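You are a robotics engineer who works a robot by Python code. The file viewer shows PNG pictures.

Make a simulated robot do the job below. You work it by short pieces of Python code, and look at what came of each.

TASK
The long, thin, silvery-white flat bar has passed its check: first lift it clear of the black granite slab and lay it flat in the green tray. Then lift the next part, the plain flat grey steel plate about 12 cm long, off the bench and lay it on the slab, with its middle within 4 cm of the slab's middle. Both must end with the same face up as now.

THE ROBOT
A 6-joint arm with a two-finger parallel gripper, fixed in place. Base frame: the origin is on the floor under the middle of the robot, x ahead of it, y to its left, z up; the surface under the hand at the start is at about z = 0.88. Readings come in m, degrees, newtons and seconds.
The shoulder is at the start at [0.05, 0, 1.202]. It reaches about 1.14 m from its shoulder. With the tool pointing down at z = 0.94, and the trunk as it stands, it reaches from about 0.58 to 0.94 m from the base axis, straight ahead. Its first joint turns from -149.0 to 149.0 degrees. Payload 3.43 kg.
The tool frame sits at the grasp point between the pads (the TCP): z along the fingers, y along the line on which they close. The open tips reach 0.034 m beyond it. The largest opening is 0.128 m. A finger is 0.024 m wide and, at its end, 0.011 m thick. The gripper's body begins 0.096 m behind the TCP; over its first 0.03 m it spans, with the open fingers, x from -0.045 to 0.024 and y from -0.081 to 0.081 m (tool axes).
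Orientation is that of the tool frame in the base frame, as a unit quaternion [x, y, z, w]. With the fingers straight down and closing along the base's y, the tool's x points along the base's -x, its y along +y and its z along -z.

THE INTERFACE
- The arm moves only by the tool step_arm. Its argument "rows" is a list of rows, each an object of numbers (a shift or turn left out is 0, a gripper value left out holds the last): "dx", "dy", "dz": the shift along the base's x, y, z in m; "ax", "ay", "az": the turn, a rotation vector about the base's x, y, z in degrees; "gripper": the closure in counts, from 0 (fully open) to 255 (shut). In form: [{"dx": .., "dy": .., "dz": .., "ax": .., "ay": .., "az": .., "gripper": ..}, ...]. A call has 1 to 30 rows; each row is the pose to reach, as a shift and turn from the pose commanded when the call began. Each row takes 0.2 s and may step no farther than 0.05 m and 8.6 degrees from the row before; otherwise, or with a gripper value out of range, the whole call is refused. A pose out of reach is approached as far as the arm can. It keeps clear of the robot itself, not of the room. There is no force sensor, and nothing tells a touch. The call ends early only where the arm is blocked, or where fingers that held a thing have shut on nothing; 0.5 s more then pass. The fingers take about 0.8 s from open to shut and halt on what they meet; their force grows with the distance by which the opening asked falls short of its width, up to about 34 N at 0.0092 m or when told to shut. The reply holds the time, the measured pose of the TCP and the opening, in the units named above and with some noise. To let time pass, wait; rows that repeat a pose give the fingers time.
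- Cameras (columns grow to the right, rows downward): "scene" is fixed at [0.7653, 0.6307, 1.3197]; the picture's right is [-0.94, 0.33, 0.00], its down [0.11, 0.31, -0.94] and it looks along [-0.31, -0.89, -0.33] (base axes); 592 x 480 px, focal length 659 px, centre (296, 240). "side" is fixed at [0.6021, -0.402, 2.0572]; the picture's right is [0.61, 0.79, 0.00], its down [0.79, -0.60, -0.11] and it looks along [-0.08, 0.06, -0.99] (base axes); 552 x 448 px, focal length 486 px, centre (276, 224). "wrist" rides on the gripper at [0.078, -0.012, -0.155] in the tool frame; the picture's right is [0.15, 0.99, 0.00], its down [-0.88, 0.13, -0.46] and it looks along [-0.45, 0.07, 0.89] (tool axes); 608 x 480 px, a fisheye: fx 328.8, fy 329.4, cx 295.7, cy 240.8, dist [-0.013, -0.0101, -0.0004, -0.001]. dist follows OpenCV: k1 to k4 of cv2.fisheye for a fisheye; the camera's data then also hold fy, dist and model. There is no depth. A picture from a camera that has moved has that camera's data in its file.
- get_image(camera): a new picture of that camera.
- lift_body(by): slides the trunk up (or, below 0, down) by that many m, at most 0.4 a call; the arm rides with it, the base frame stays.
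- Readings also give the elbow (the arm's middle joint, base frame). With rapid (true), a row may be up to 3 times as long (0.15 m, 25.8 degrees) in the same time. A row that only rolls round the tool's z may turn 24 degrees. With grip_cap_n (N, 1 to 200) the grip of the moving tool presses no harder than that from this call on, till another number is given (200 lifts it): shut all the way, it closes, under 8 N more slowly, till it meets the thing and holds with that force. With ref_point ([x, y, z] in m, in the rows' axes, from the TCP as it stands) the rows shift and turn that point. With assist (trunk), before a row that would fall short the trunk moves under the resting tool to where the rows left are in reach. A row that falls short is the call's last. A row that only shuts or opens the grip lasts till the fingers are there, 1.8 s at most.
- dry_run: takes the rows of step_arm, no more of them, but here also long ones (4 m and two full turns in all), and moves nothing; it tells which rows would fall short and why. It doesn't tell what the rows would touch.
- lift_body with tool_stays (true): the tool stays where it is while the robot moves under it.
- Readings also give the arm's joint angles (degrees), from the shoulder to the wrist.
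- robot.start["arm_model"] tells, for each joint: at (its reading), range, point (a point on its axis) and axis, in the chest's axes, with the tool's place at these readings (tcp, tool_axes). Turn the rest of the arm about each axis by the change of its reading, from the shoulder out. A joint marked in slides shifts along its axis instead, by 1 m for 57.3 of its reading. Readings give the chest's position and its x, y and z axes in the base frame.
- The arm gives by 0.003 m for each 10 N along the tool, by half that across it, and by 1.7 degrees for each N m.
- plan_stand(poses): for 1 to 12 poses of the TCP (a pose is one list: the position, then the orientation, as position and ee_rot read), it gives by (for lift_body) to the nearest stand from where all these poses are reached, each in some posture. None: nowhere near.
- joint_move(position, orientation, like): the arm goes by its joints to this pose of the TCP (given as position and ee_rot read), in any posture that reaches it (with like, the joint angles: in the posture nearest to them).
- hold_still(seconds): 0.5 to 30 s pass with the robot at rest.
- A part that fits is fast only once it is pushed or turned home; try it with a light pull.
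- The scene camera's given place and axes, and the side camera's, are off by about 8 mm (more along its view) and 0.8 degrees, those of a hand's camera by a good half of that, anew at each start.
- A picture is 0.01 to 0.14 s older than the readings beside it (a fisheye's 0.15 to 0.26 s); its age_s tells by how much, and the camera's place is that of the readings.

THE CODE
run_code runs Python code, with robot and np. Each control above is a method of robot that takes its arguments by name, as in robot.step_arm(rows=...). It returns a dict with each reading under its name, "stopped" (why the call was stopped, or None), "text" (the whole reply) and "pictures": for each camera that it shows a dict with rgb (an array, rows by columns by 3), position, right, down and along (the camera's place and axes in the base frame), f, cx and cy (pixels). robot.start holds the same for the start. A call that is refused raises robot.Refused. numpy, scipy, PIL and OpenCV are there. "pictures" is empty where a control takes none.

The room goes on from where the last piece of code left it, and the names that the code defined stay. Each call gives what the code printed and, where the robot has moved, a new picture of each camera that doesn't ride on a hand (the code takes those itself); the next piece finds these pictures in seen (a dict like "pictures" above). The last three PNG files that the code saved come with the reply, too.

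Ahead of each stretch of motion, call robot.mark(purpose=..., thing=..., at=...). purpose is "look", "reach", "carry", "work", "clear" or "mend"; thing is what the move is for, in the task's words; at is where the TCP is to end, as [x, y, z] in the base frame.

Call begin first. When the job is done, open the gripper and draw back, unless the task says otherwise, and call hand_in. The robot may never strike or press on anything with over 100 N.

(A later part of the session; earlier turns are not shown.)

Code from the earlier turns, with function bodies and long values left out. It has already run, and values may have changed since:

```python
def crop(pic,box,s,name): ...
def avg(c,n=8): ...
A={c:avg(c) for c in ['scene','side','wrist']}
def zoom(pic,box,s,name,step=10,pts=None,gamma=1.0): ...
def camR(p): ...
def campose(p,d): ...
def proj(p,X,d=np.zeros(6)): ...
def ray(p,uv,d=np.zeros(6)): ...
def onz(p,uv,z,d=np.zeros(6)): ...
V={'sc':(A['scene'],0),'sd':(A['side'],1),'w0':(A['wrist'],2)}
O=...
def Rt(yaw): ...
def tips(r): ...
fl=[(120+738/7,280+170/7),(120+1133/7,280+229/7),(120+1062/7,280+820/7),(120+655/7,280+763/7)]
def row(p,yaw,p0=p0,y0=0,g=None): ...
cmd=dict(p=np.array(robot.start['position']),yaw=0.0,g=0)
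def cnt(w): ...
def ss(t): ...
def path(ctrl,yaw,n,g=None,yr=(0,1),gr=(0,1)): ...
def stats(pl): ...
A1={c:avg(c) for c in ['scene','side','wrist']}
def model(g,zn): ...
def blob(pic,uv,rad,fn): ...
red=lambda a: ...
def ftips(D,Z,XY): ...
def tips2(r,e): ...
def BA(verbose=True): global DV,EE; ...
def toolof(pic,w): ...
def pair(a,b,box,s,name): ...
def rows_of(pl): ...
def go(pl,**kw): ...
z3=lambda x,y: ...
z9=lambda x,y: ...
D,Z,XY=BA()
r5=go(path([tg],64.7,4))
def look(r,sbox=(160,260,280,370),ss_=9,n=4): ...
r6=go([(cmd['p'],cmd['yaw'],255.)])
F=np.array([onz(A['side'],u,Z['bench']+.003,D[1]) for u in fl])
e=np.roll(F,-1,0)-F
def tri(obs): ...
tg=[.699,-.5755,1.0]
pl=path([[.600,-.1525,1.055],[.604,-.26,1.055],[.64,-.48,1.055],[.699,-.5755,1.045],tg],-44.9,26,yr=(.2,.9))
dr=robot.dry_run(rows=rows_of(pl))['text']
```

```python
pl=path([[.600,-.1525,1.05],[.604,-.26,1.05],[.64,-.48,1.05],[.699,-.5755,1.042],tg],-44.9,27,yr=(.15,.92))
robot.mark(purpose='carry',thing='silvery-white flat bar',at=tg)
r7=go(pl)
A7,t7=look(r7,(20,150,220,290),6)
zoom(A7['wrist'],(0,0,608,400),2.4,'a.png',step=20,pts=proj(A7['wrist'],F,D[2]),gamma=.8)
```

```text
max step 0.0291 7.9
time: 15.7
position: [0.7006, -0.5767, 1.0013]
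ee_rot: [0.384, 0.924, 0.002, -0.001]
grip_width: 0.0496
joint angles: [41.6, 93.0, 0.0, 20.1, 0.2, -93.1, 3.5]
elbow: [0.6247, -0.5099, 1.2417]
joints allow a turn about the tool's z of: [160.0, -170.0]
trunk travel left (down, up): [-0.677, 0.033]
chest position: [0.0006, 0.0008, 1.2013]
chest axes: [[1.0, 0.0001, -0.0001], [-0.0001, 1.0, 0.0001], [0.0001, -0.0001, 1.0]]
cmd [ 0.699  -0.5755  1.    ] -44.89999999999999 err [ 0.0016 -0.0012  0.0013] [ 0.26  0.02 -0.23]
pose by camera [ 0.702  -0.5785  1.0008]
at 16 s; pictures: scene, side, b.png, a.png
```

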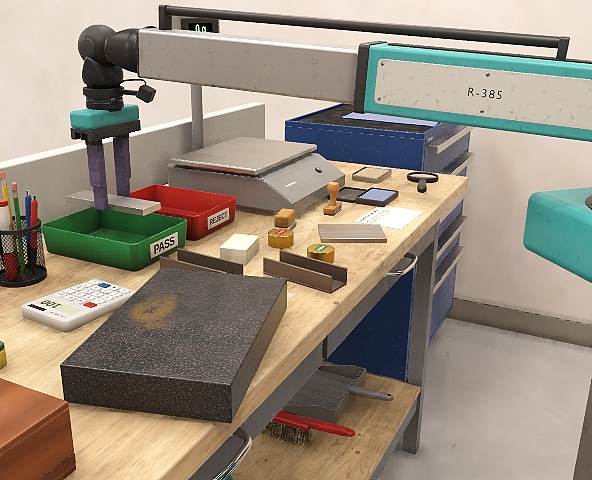

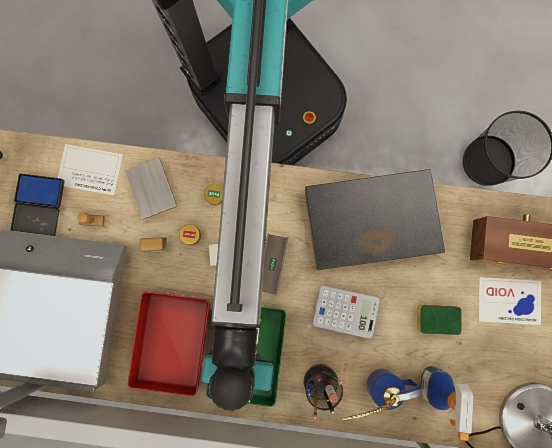

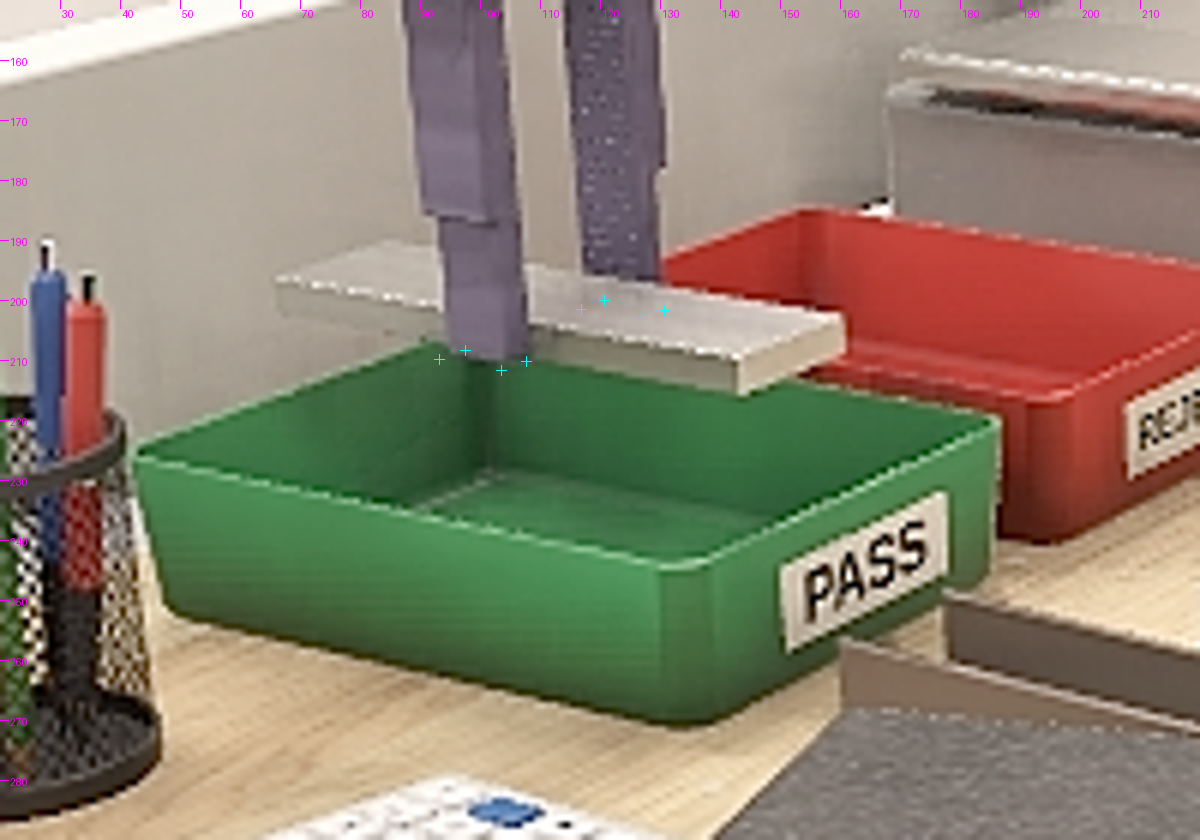

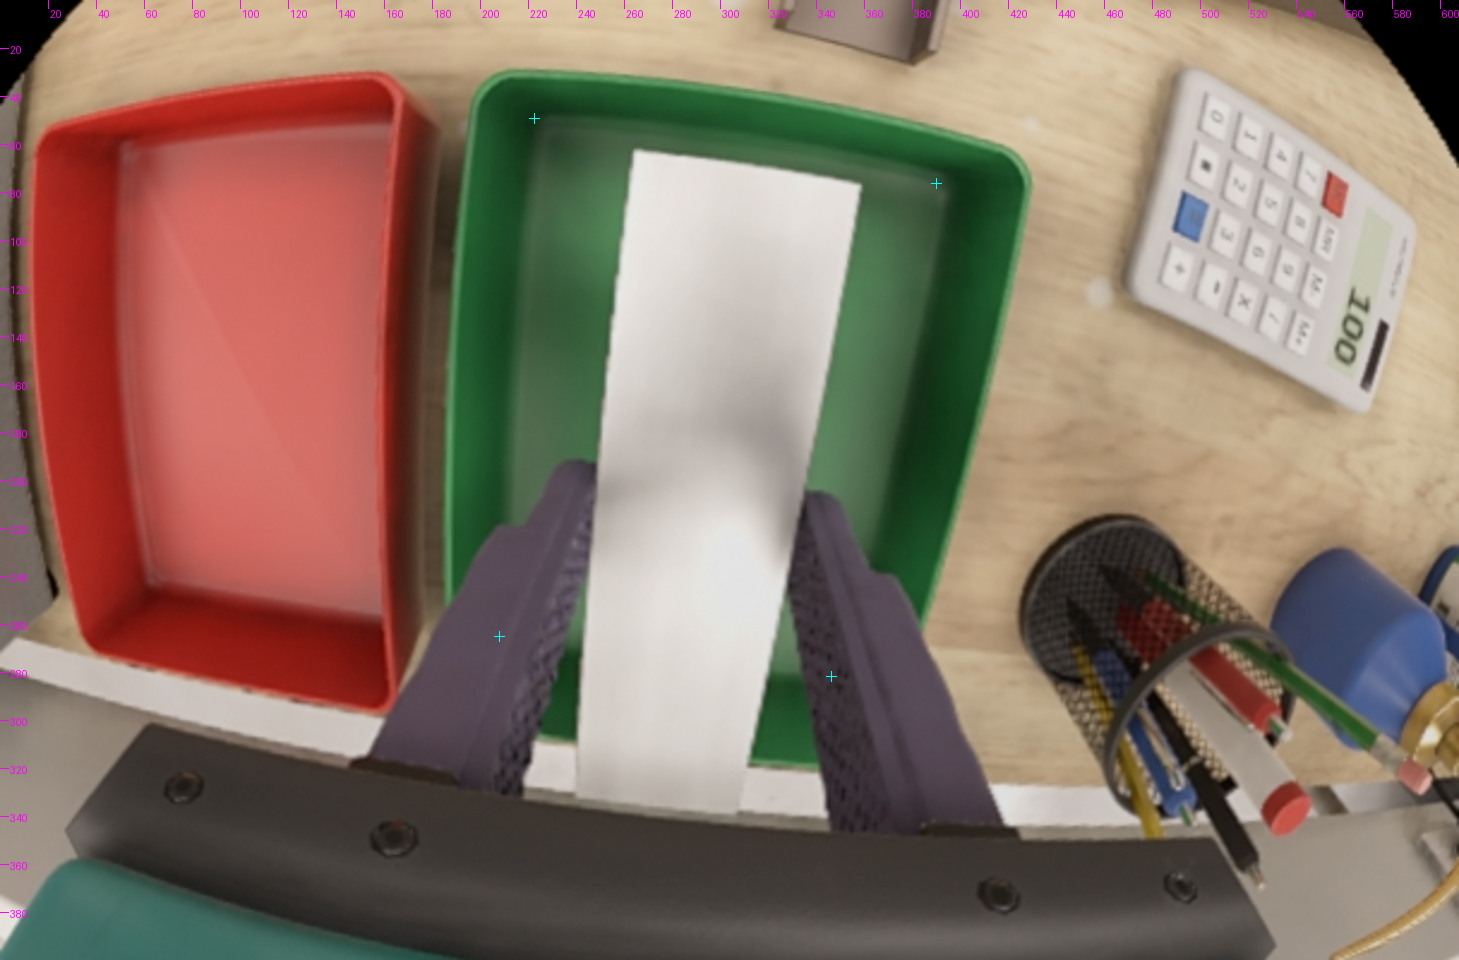

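```python
tg=[.6982,-.5745,.9185]
robot.mark(purpose='carry',thing='silvery-white flat bar',at=tg)
pl=path([tg],-44.8,8)
r8=go(pl)
A8,t8=look(r8,(20,150,220,290),6)
zoom(A8['wrist'],(0,0,608,400),2.4,'a.png',step=20,pts=proj(A8['wrist'],F,D[2]),gamma=.8)
```

```text
max step 0.015 0.02
time: 17.5
position: [0.6996, -0.5762, 0.9189]
ee_rot: [0.384, 0.924, 0.002, -0.001]
grip_width: 0.0496
joint angles: [41.6, 87.6, 0.0, 20.1, 0.2, -87.7, 3.5]
elbow: [0.6253, -0.5099, 1.1705]
joints allow a turn about the tool's z of: [170.0, -170.0]
trunk travel left (down, up): [-0.677, 0.033]
chest position: [0.0006, 0.0007, 1.2014]
chest axes: [[1.0, 0.0001, -0.0001], [-0.0001, 1.0, 0.0002], [0.0001, -0.0002, 1.0]]
cmd [ 0.6982 -0.5745  0.9185] -44.8 err [ 0.0014 -0.0017  0.0004] [ 0.26  0.02 -0.33]
pose by camera [ 0.7013 -0.576   0.9186]
at 18 s; pictures: scene, side, b.png, a.png
```

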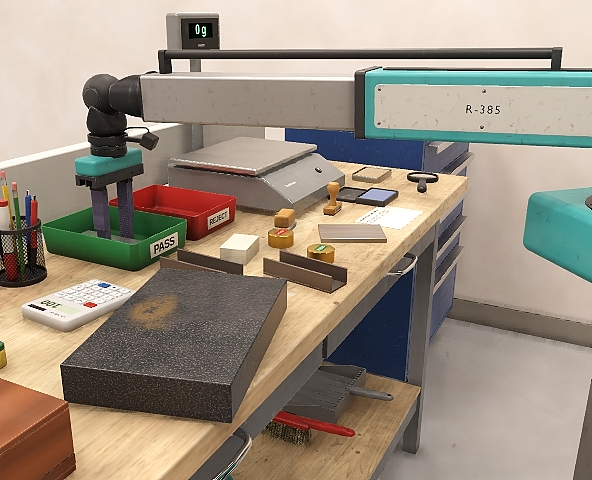

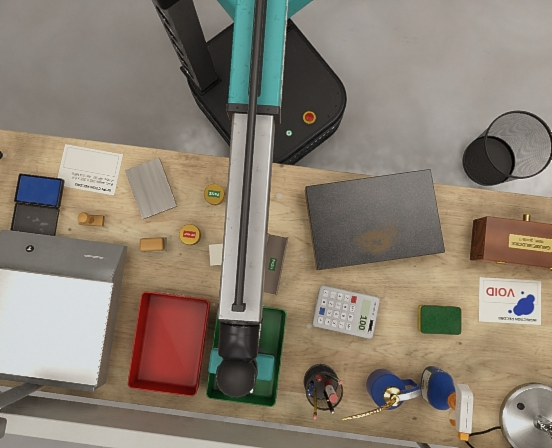

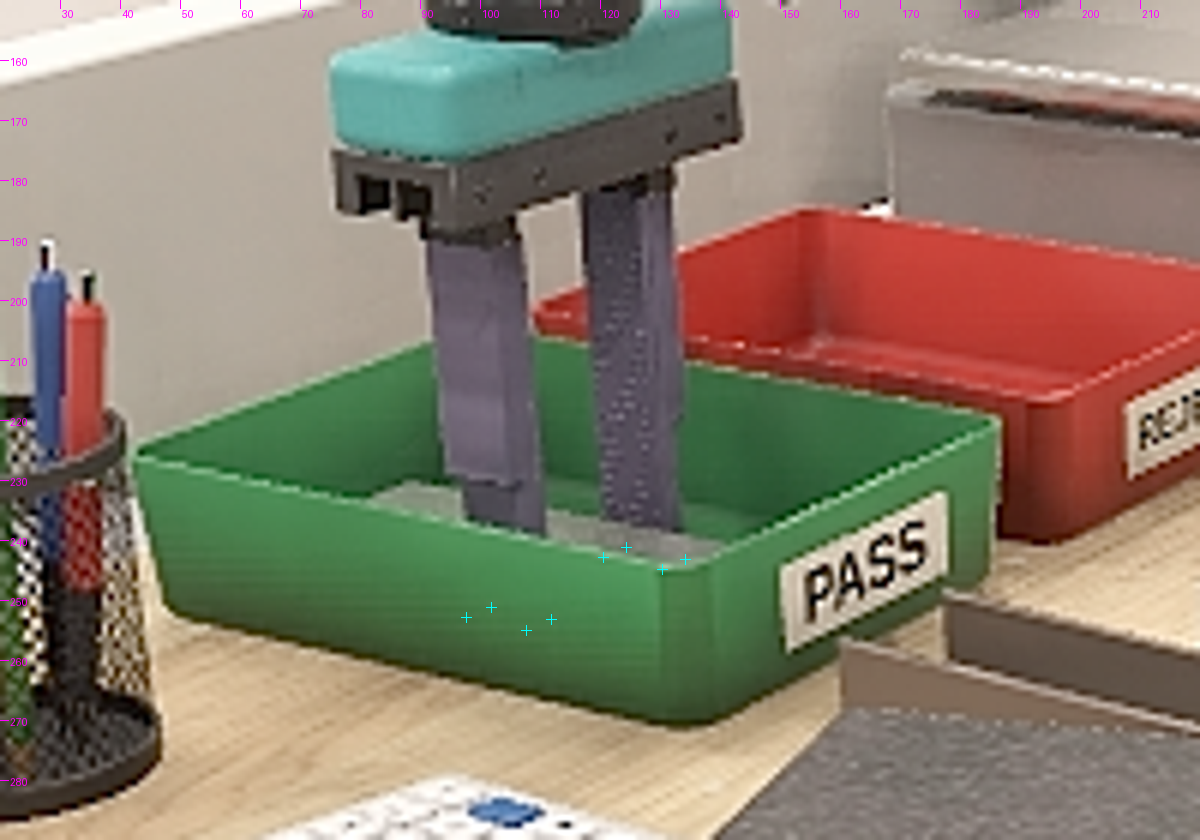

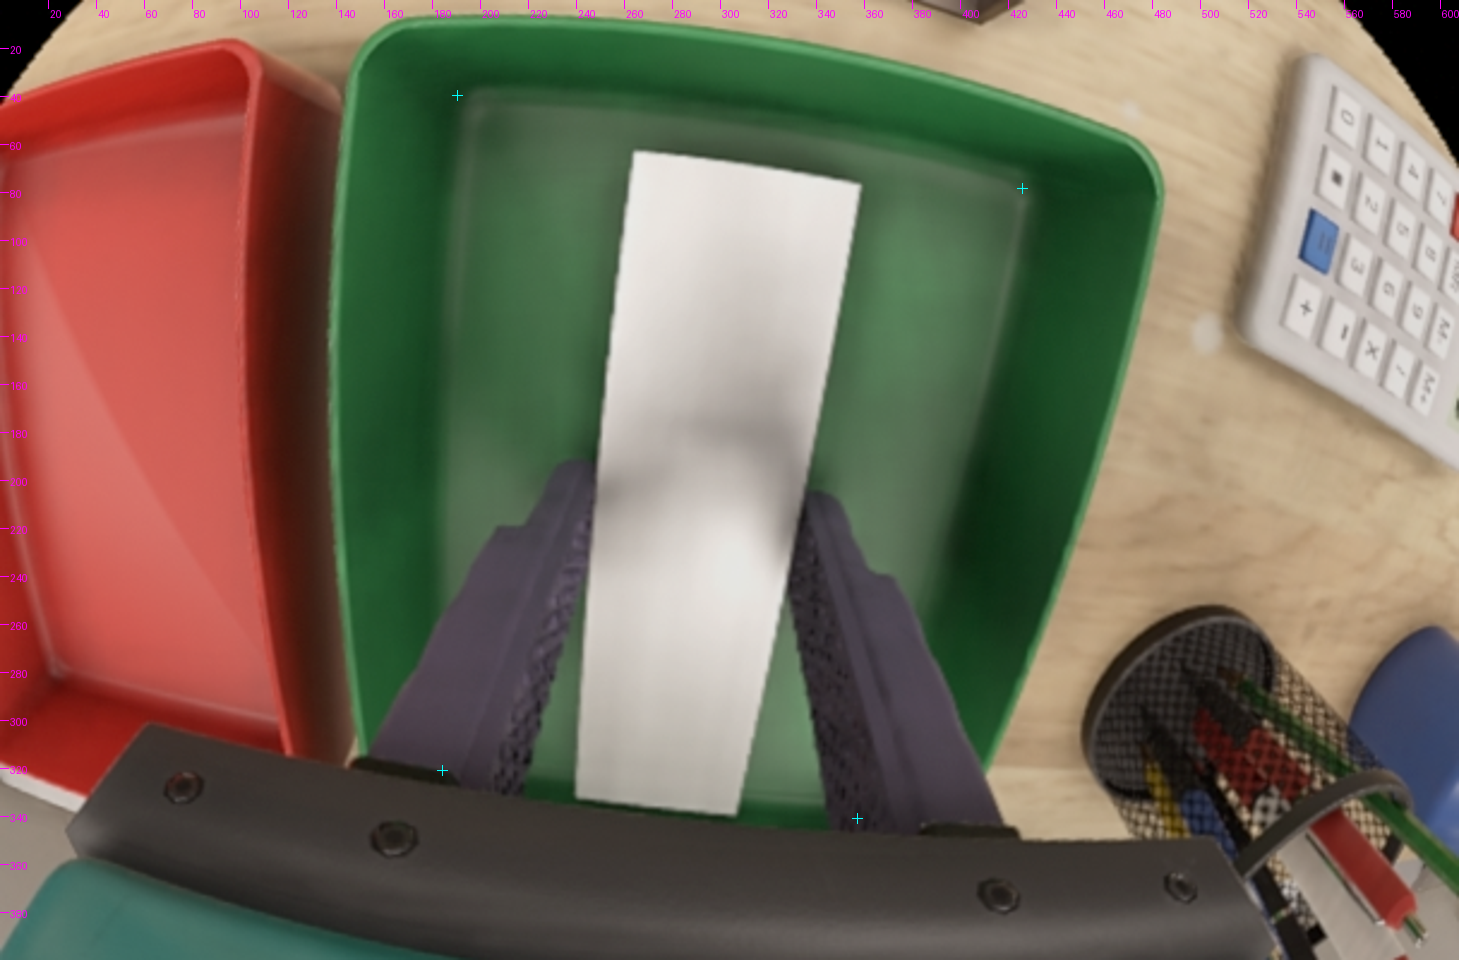

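```python
V['w7']=(A7['wrist'],2); V['w8']=(A8['wrist'],2)
blue=lambda a:a[...,2]-a[...,0]
def grey(a):
    w=a[...,2]/a[...,0]; return w-np.median(w)
O[('kb','kb')].update(w7=blob(A7['wrist'],(496,90),13,blue),w8=blob(A8['wrist'],(549,100),17,blue),sd=blob(A['side'],(322,311),6,blue),sc=blob(A['scene'],(104,285),9,blue))
O[('kr','kr')]['w7']=blob(A7['wrist'],(556,81),12,red)
O[('sp1','bench')]=dict(w7=blob(A7['wrist'],(458,122),9,grey),w8=blob(A8['wrist'],(503,139),11,grey),sd=blob(A['side'],(309,326),4,grey))
O[('sp2','bench')]=dict(w7=blob(A7['wrist'],(430,52),7,grey),w8=blob(A8['wrist'],(471,46),8,grey),sd=blob(A['side'],(295,301),4,grey))
print(O[('sp1','bench')],O[('sp2','bench')],O[('kb','kb')])
D,Z,XY=BA()
for k in [('sp1','bench'),('sp2','bench'),('kb','kb')]:
    print(k,tri([(V[v][0],O[k][v],D[2]) for v in ('w7','w8')]))
zoom(A7['wrist'],(180,0,440,110),5.5,'a.png',gamma=.7)
zoom(A8['wrist'],(170,0,450,110),5,'b.png',gamma=.7)
pair(A7['wrist'],A8['wrist'],(200,40,400,350),3.5,'c.png')
```

```text
{'w7': array([458.11, 122.22]), 'w8': array([502.82, 139.31]), 'sd': array([309.55, 325.97])} {'w7': array([429.93,  52.24]), 'w8': array([471.34,  46.47]), 'sd': array([295.39, 301.23])} {'sc': array([104.1 , 285.25]), 'sd': array([322.12, 311.27]), 'w0': (5, 89.3), 'w7': array([496.29,  90.51]), 'w8': array([549.94, 101.05])}
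('S3', 'slab') sc [ 0.3 -0.9]
('S3', 'bench') sc [0.  1.3]
('S2', 'bench') sc [-0.4  2. ]
('kn2', 'bench') sc [-0.8 -1.4]
('kn2', 'bench') w4 [0.5 0.9]
tip 0 sc [-1.1 -1.1]
tip 6 sc [-2.  -0.1]
tip 2 sd [-0.5  1.1]
tip 3 sd [0. 1.]
cost 74.39542305506103 finger [ 0.0014 -0.0001 -0.    ]
[[  5.38   6.17  -2.6   -0.17  -0.19  -0.87]
 [ -4.09   1.62 -12.83  -0.12  -0.35   0.22]
 [  5.03  -0.81   0.03   0.04  -0.04   0.35]]
[[-0.05  0.14 -0.   -0.05 -0.   -0.06]
 [-0.15  0.07 -0.13 -0.03 -0.12  0.27]
 [-0.66 -0.64 -0.57  0.18 -0.03 -0.19]
 [ 0.44  0.51  0.61 -0.11  0.05  0.19]
 [-0.51 -0.28  0.18  0.04 -0.19 -0.15]
 [ 0.41  0.31 -0.23 -0.03  0.12  0.09]]
{'bar': (0.9442, 0.0006), 'bench': (0.8811, 0.0009), 'box': (0.9571, 0.0009), 'ch': (0.9087, 0.0009), 'es': (0.2789, 0.019), 'kb': (0.8934, 0.001), 'kr': (0.8968, 0.001), 'plate': (0.8895, 0.0011), 'slab': (0.9323, 0.0007), 'wb': (0.909, 0.001)}
S c [ 0.637  -0.1503] sd [0.0009 0.0015] len [0.2005 0.2994 0.1997 0.3015] ang [ 149.9   60.3  -29.6 -119.5]
B c [ 0.5979 -0.1271] sd [0.0005 0.0006] len [0.0505 0.1809 0.0501 0.181 ] ang [ 153.5   63.4  -26.4 -116.4]
P c [ 0.2414 -0.5282] sd [0.0013 0.0016] len [0.1298 0.0897 0.1303 0.09  ] ang [ 163.4   73.8  -16.5 -106.5]
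F c [ 0.6001 -0.1535] sd [0.0004 0.0005] len [0.0506 0.1817 0.0504 0.1816] ang [ 154.9   65.   -25.2 -114.9]
('sp1', 'bench') [ 0.75486451 -0.41432791  0.8573437 ]
('sp2', 'bench') [ 0.6813545  -0.40447224  0.86035819]
('kb', 'kb') [ 0.74259405 -0.36634119  0.87543888]
at 18 s; pictures: a.png, b.png, c.png
```

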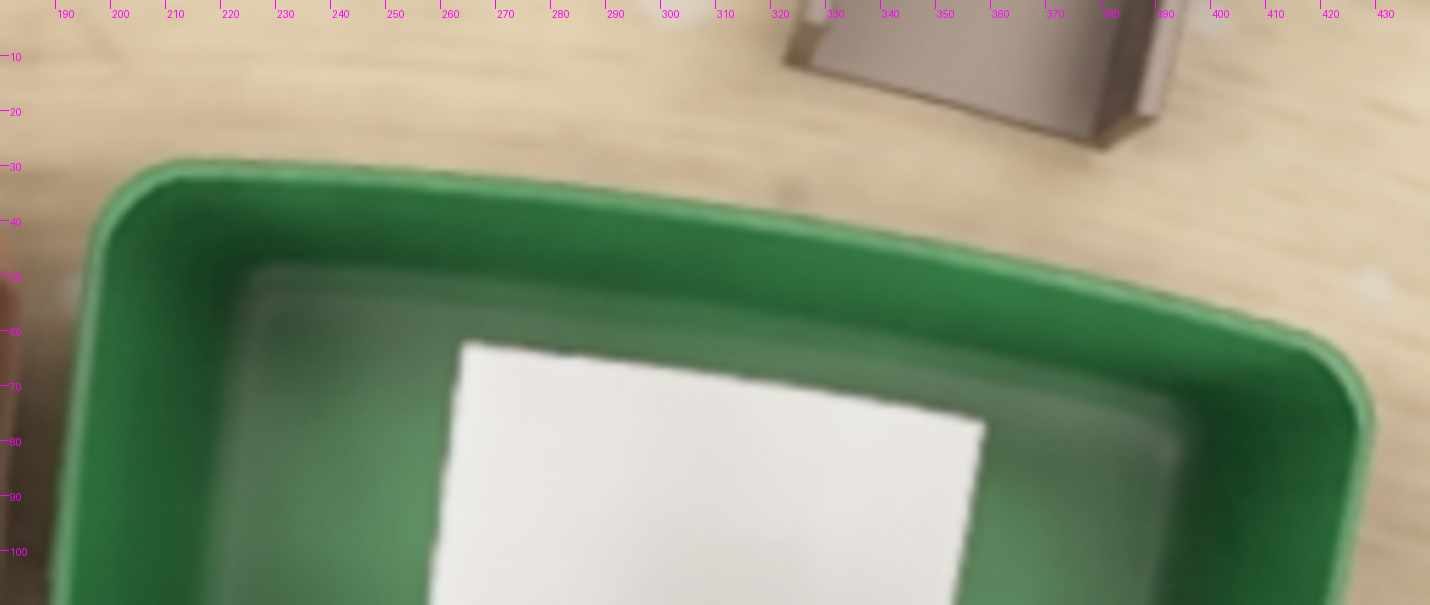

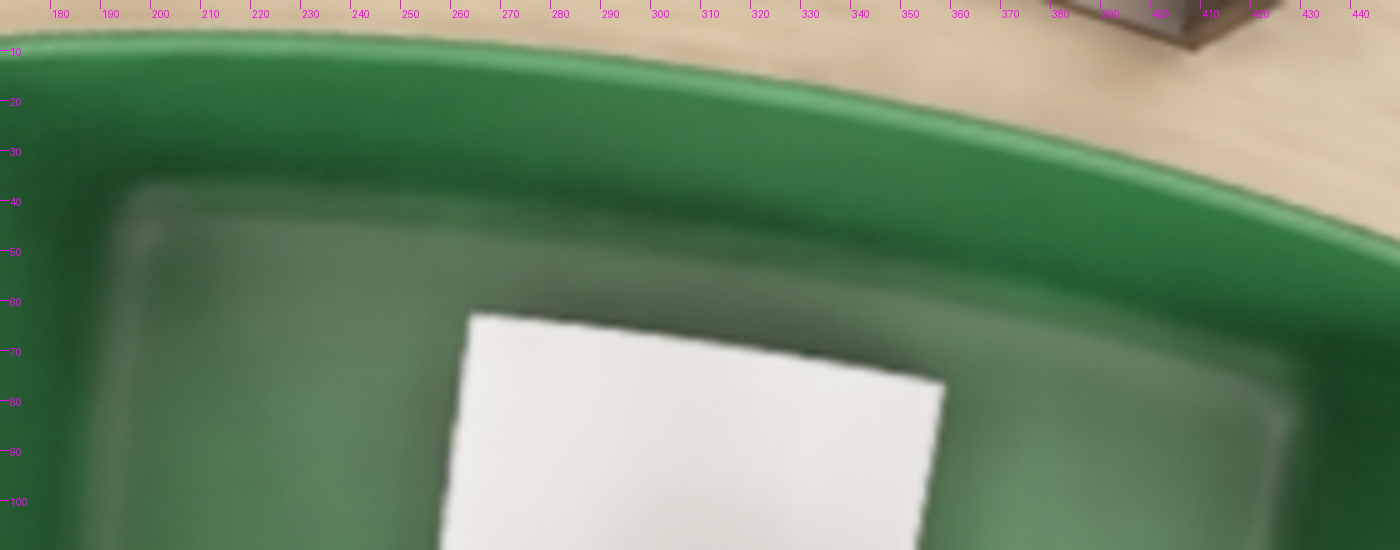

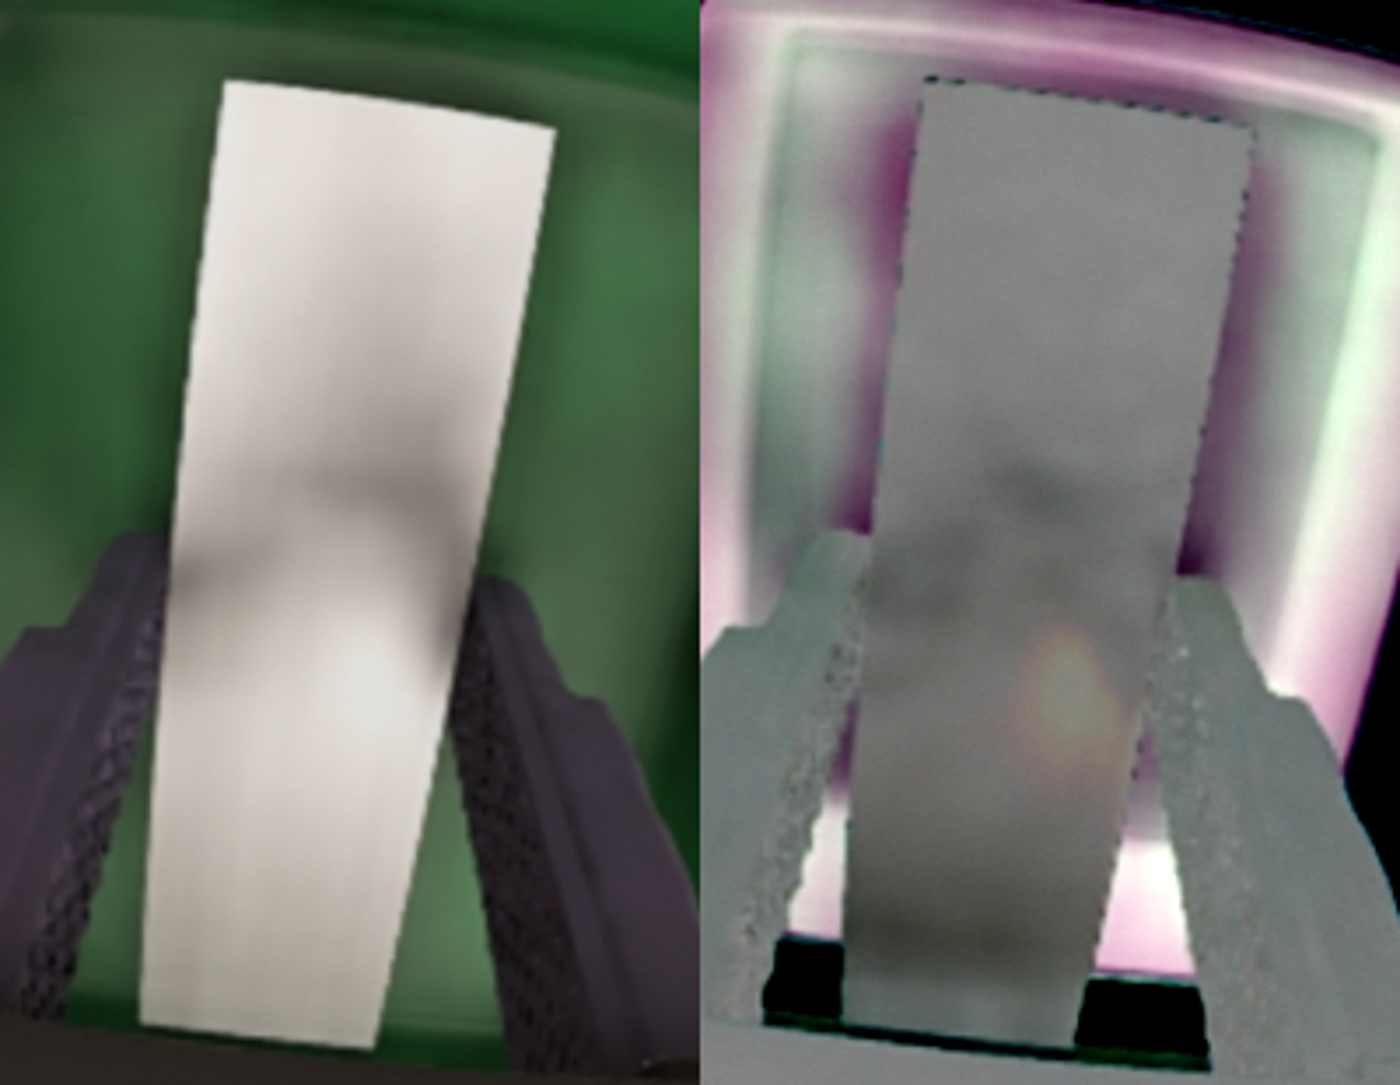

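```python
robot.mark(purpose='clear',thing='silvery-white flat bar',at=[float(v) for v in cmd['p']])
r9=go([(cmd['p'],cmd['yaw'],cnt(.075))])
A9={c:avg(c,4) for c in ['scene','side','wrist']}
pair(A8['wrist'],A9['wrist'],(130,0,490,360),2,'a.png')
zoom(A9['scene'],(300,150,480,260),7,'b.png',pts=proj(A9['scene'],model('P','plate'),D[0]))
zoom(A9['side'],(0,120,300,420),4,'c.png',pts=proj(A9['side'],model('P','plate'),D[1]))
print('far thing',[onz(A['scene'],u,.881,D[0]).round(3) for u in [(352,180),(378,183),(392,176)]])
print('scale top corner',tri([(A['scene'],(256,171),D[0]),(A['side'],(113,283),D[1])]),'stamp',tri([(A['scene'],(333.5,183),D[0]),(A['side'],(83.5,218),D[1])]))
```

```text
max step 0.0 0.0
time: 18.3
position: [0.6994, -0.5762, 0.9188]
ee_rot: [0.384, 0.924, 0.001, -0.001]
grip_width: 0.0746
joint angles: [41.6, 87.5, 0.0, 20.1, 0.1, -87.7, 3.5]
elbow: [0.6273, -0.5073, 1.166]
joints allow a turn about the tool's z of: [170.0, -170.0]
trunk travel left (down, up): [-0.677, 0.033]
chest position: [0.0004, 0.0009, 1.2013]
chest axes: [[1.0, 0.0001, 0.0001], [-0.0001, 1.0, 0.0], [-0.0001, 0.0, 1.0]]
cmd [ 0.6982 -0.5745  0.9185] -44.8 err [ 0.0012 -0.0017  0.0003] [ 0.15  0.06 -0.33]
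far thing [array([ 0.057, -0.952,  0.881]), array([ 0.003, -0.903,  0.881]), array([-0.068, -0.963,  0.881])]
scale top corner [ 0.39082251 -0.71210312  0.9819523 ] stamp [ 0.21950345 -0.68800847  0.94902985]
at 18 s; pictures: scene, side, a.png, b.png, c.png
```

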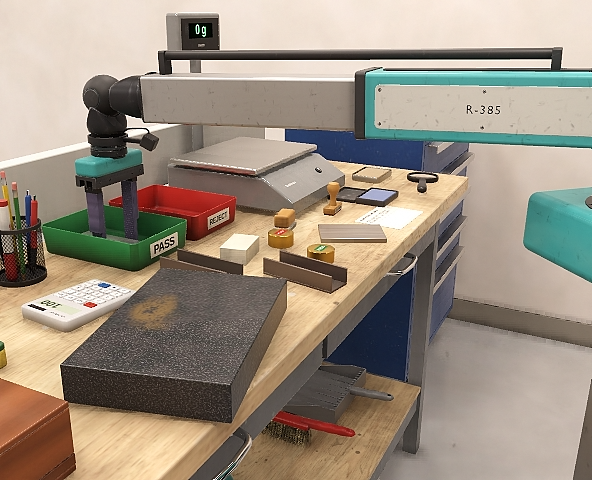

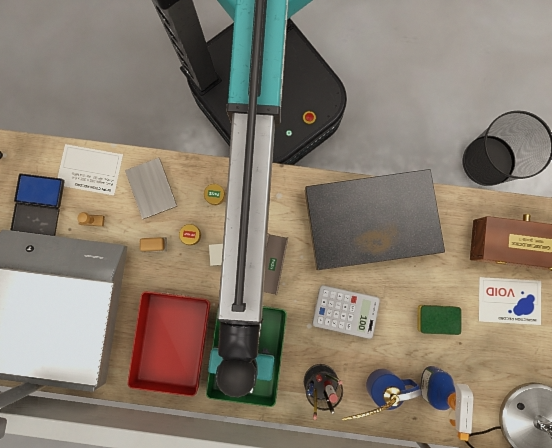

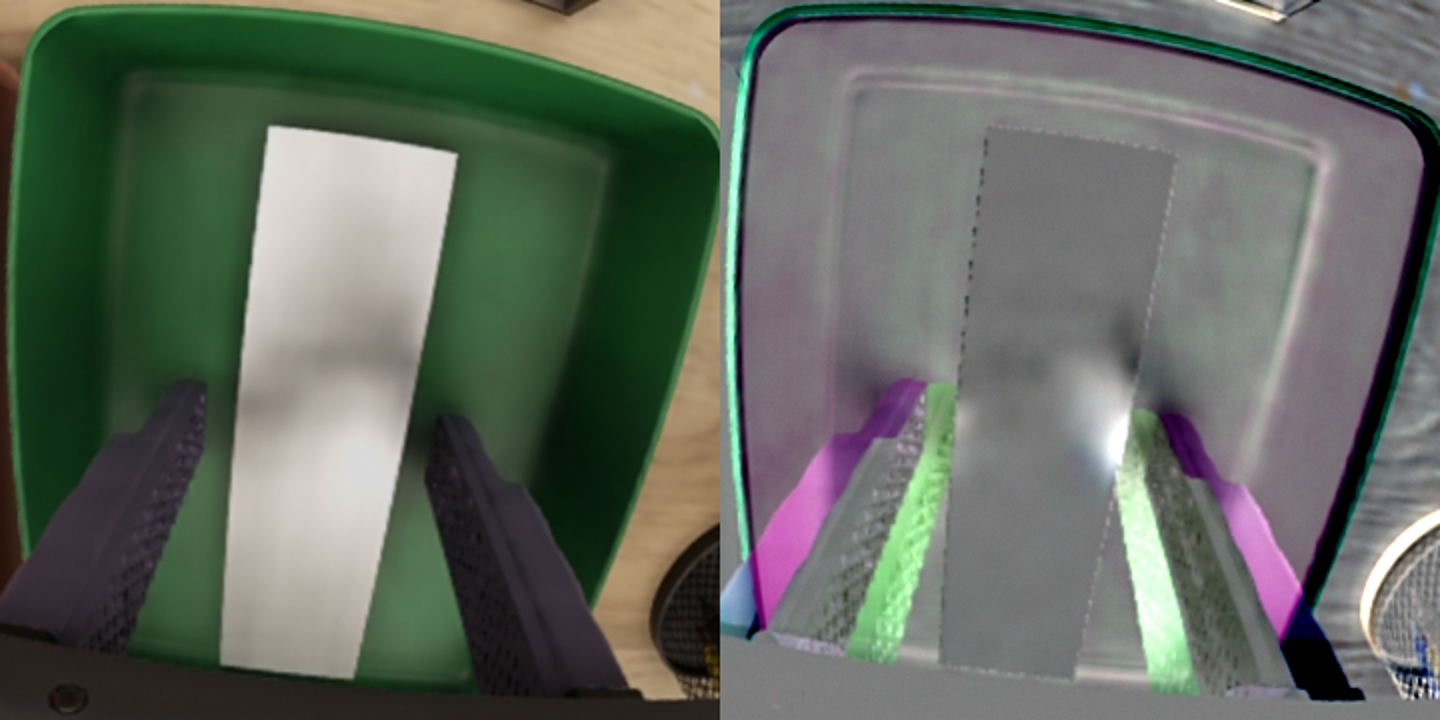

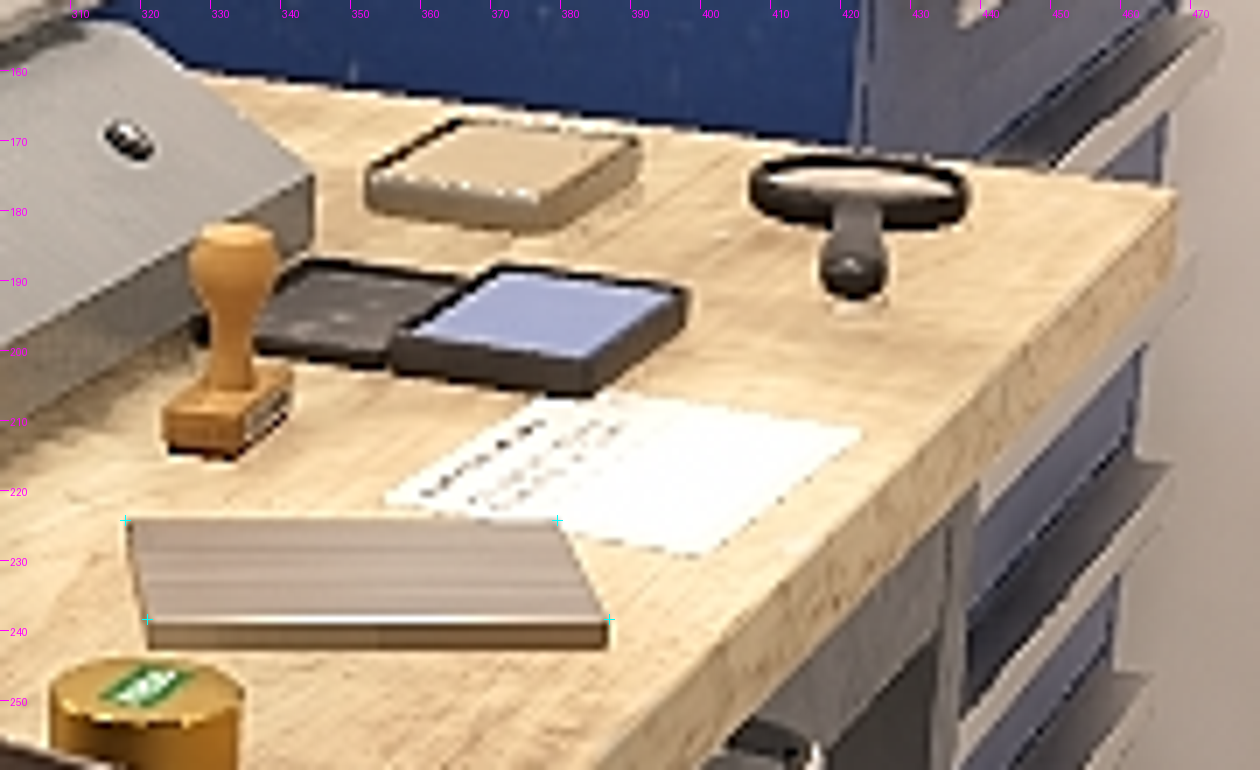

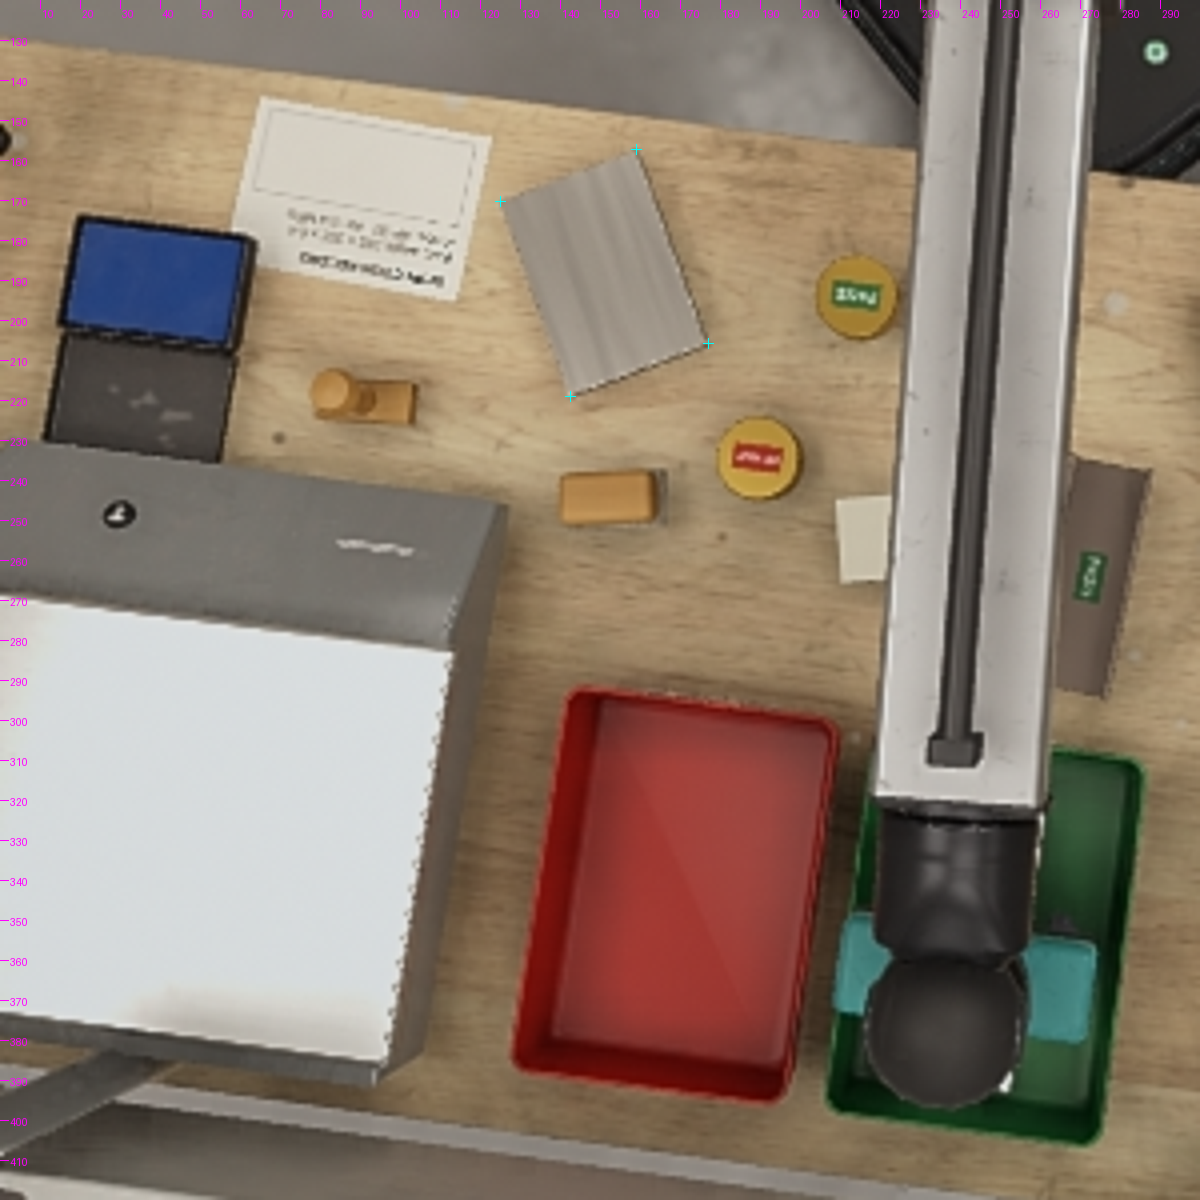

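```python
tg=[.2408,-.5268,.96]
c0=cmd['p']
pl=path([[c0[0],c0[1],1.035],[.55,-.56,1.035],[.2408,-.5268,1.03],tg],-16.3,21,g=0.,yr=(.3,.85),gr=(.3,.6))
stats(pl); print(np.array([np.r_[a[0],a[1],a[2]] for a in pl]).round(3))
dr=robot.dry_run(rows=rows_of(pl))['text']; print(dr)
if 'every row' in dr:
    robot.mark(purpose='reach',thing='grey steel plate',at=tg)
    r10=go(pl)
    r10=robot.hold_still(seconds=0.5); print(r10['position'],r10['ee_rot'])
    A10,t10=look(r10,(290,170,430,270),9)
    zoom(A10['wrist'],(0,0,608,400),2.4,'a.png',step=20,pts=proj(A10['wrist'],model('P','plate'),D[2]))
    zoom(A10['wrist'],(190,80,400,310),5,'c.png')
```

```text
max step 0.0411 3.67
[[  0.698  -0.574   0.922 -44.8   106.   ]
 [  0.698  -0.574   0.933 -44.8   106.   ]
 [  0.697  -0.574   0.95  -44.8   106.   ]
 [  0.693  -0.574   0.973 -44.8   106.   ]
 [  0.684  -0.573   0.999 -44.8   106.   ]
 [  0.664  -0.571   1.023 -44.8   106.   ]
 [  0.631  -0.568   1.035 -44.499  94.   ]
 [  0.594  -0.564   1.035 -43.129  77.   ]
 [  0.554  -0.56    1.035 -40.856  61.   ]
 [  0.514  -0.556   1.034 -37.9    44.   ]
 [  0.473  -0.552   1.034 -34.483  27.   ]
 [  0.433  -0.547   1.033 -30.828  10.   ]
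 [  0.393  -0.543   1.032 -27.156   0.   ]
 [  0.356  -0.539   1.031 -23.689   0.   ]
 [  0.321  -0.535   1.026 -20.649   0.   ]
 [  0.291  -0.532   1.018 -18.259   0.   ]
 [  0.266  -0.53    1.006 -16.74    0.   ]
 [  0.25   -0.528   0.99  -16.3     0.   ]
 [  0.243  -0.527   0.975 -16.3     0.   ]
 [  0.241  -0.527   0.964 -16.3     0.   ]
 [  0.241  -0.527   0.96  -16.3     0.   ]]
every row is in reach
max step 0.0411 3.67
time: 22.8
position: [0.2428, -0.5277, 0.9613]
ee_rot: [0.143, 0.99, 0.003, -0.002]
grip_width: 0.1275
joint angles: [69.9, 90.4, 0.0, 2.5, 0.0, -90.8, -53.5]
elbow: [0.2078, -0.4385, 1.2032]
joints allow a turn about the tool's z of: [220.0, -110.0]
trunk travel left (down, up): [-0.677, 0.033]
chest position: [0.0002, 0.0008, 1.2013]
chest axes: [[1.0, 0.0, 0.0002], [0.0, 1.0, 0.0], [-0.0002, 0.0, 1.0]]
cmd [ 0.2408 -0.5268  0.96  ] -16.3 err [ 0.002  -0.0009  0.0013] [ 0.37  0.18 -0.14]
[0.243, -0.5276, 0.9616] [0.143, 0.99, 0.003, -0.002]
pose by camera [ 0.2431 -0.5264  0.9601]
at 23 s; pictures: scene, side, b.png, a.png, c.png
```

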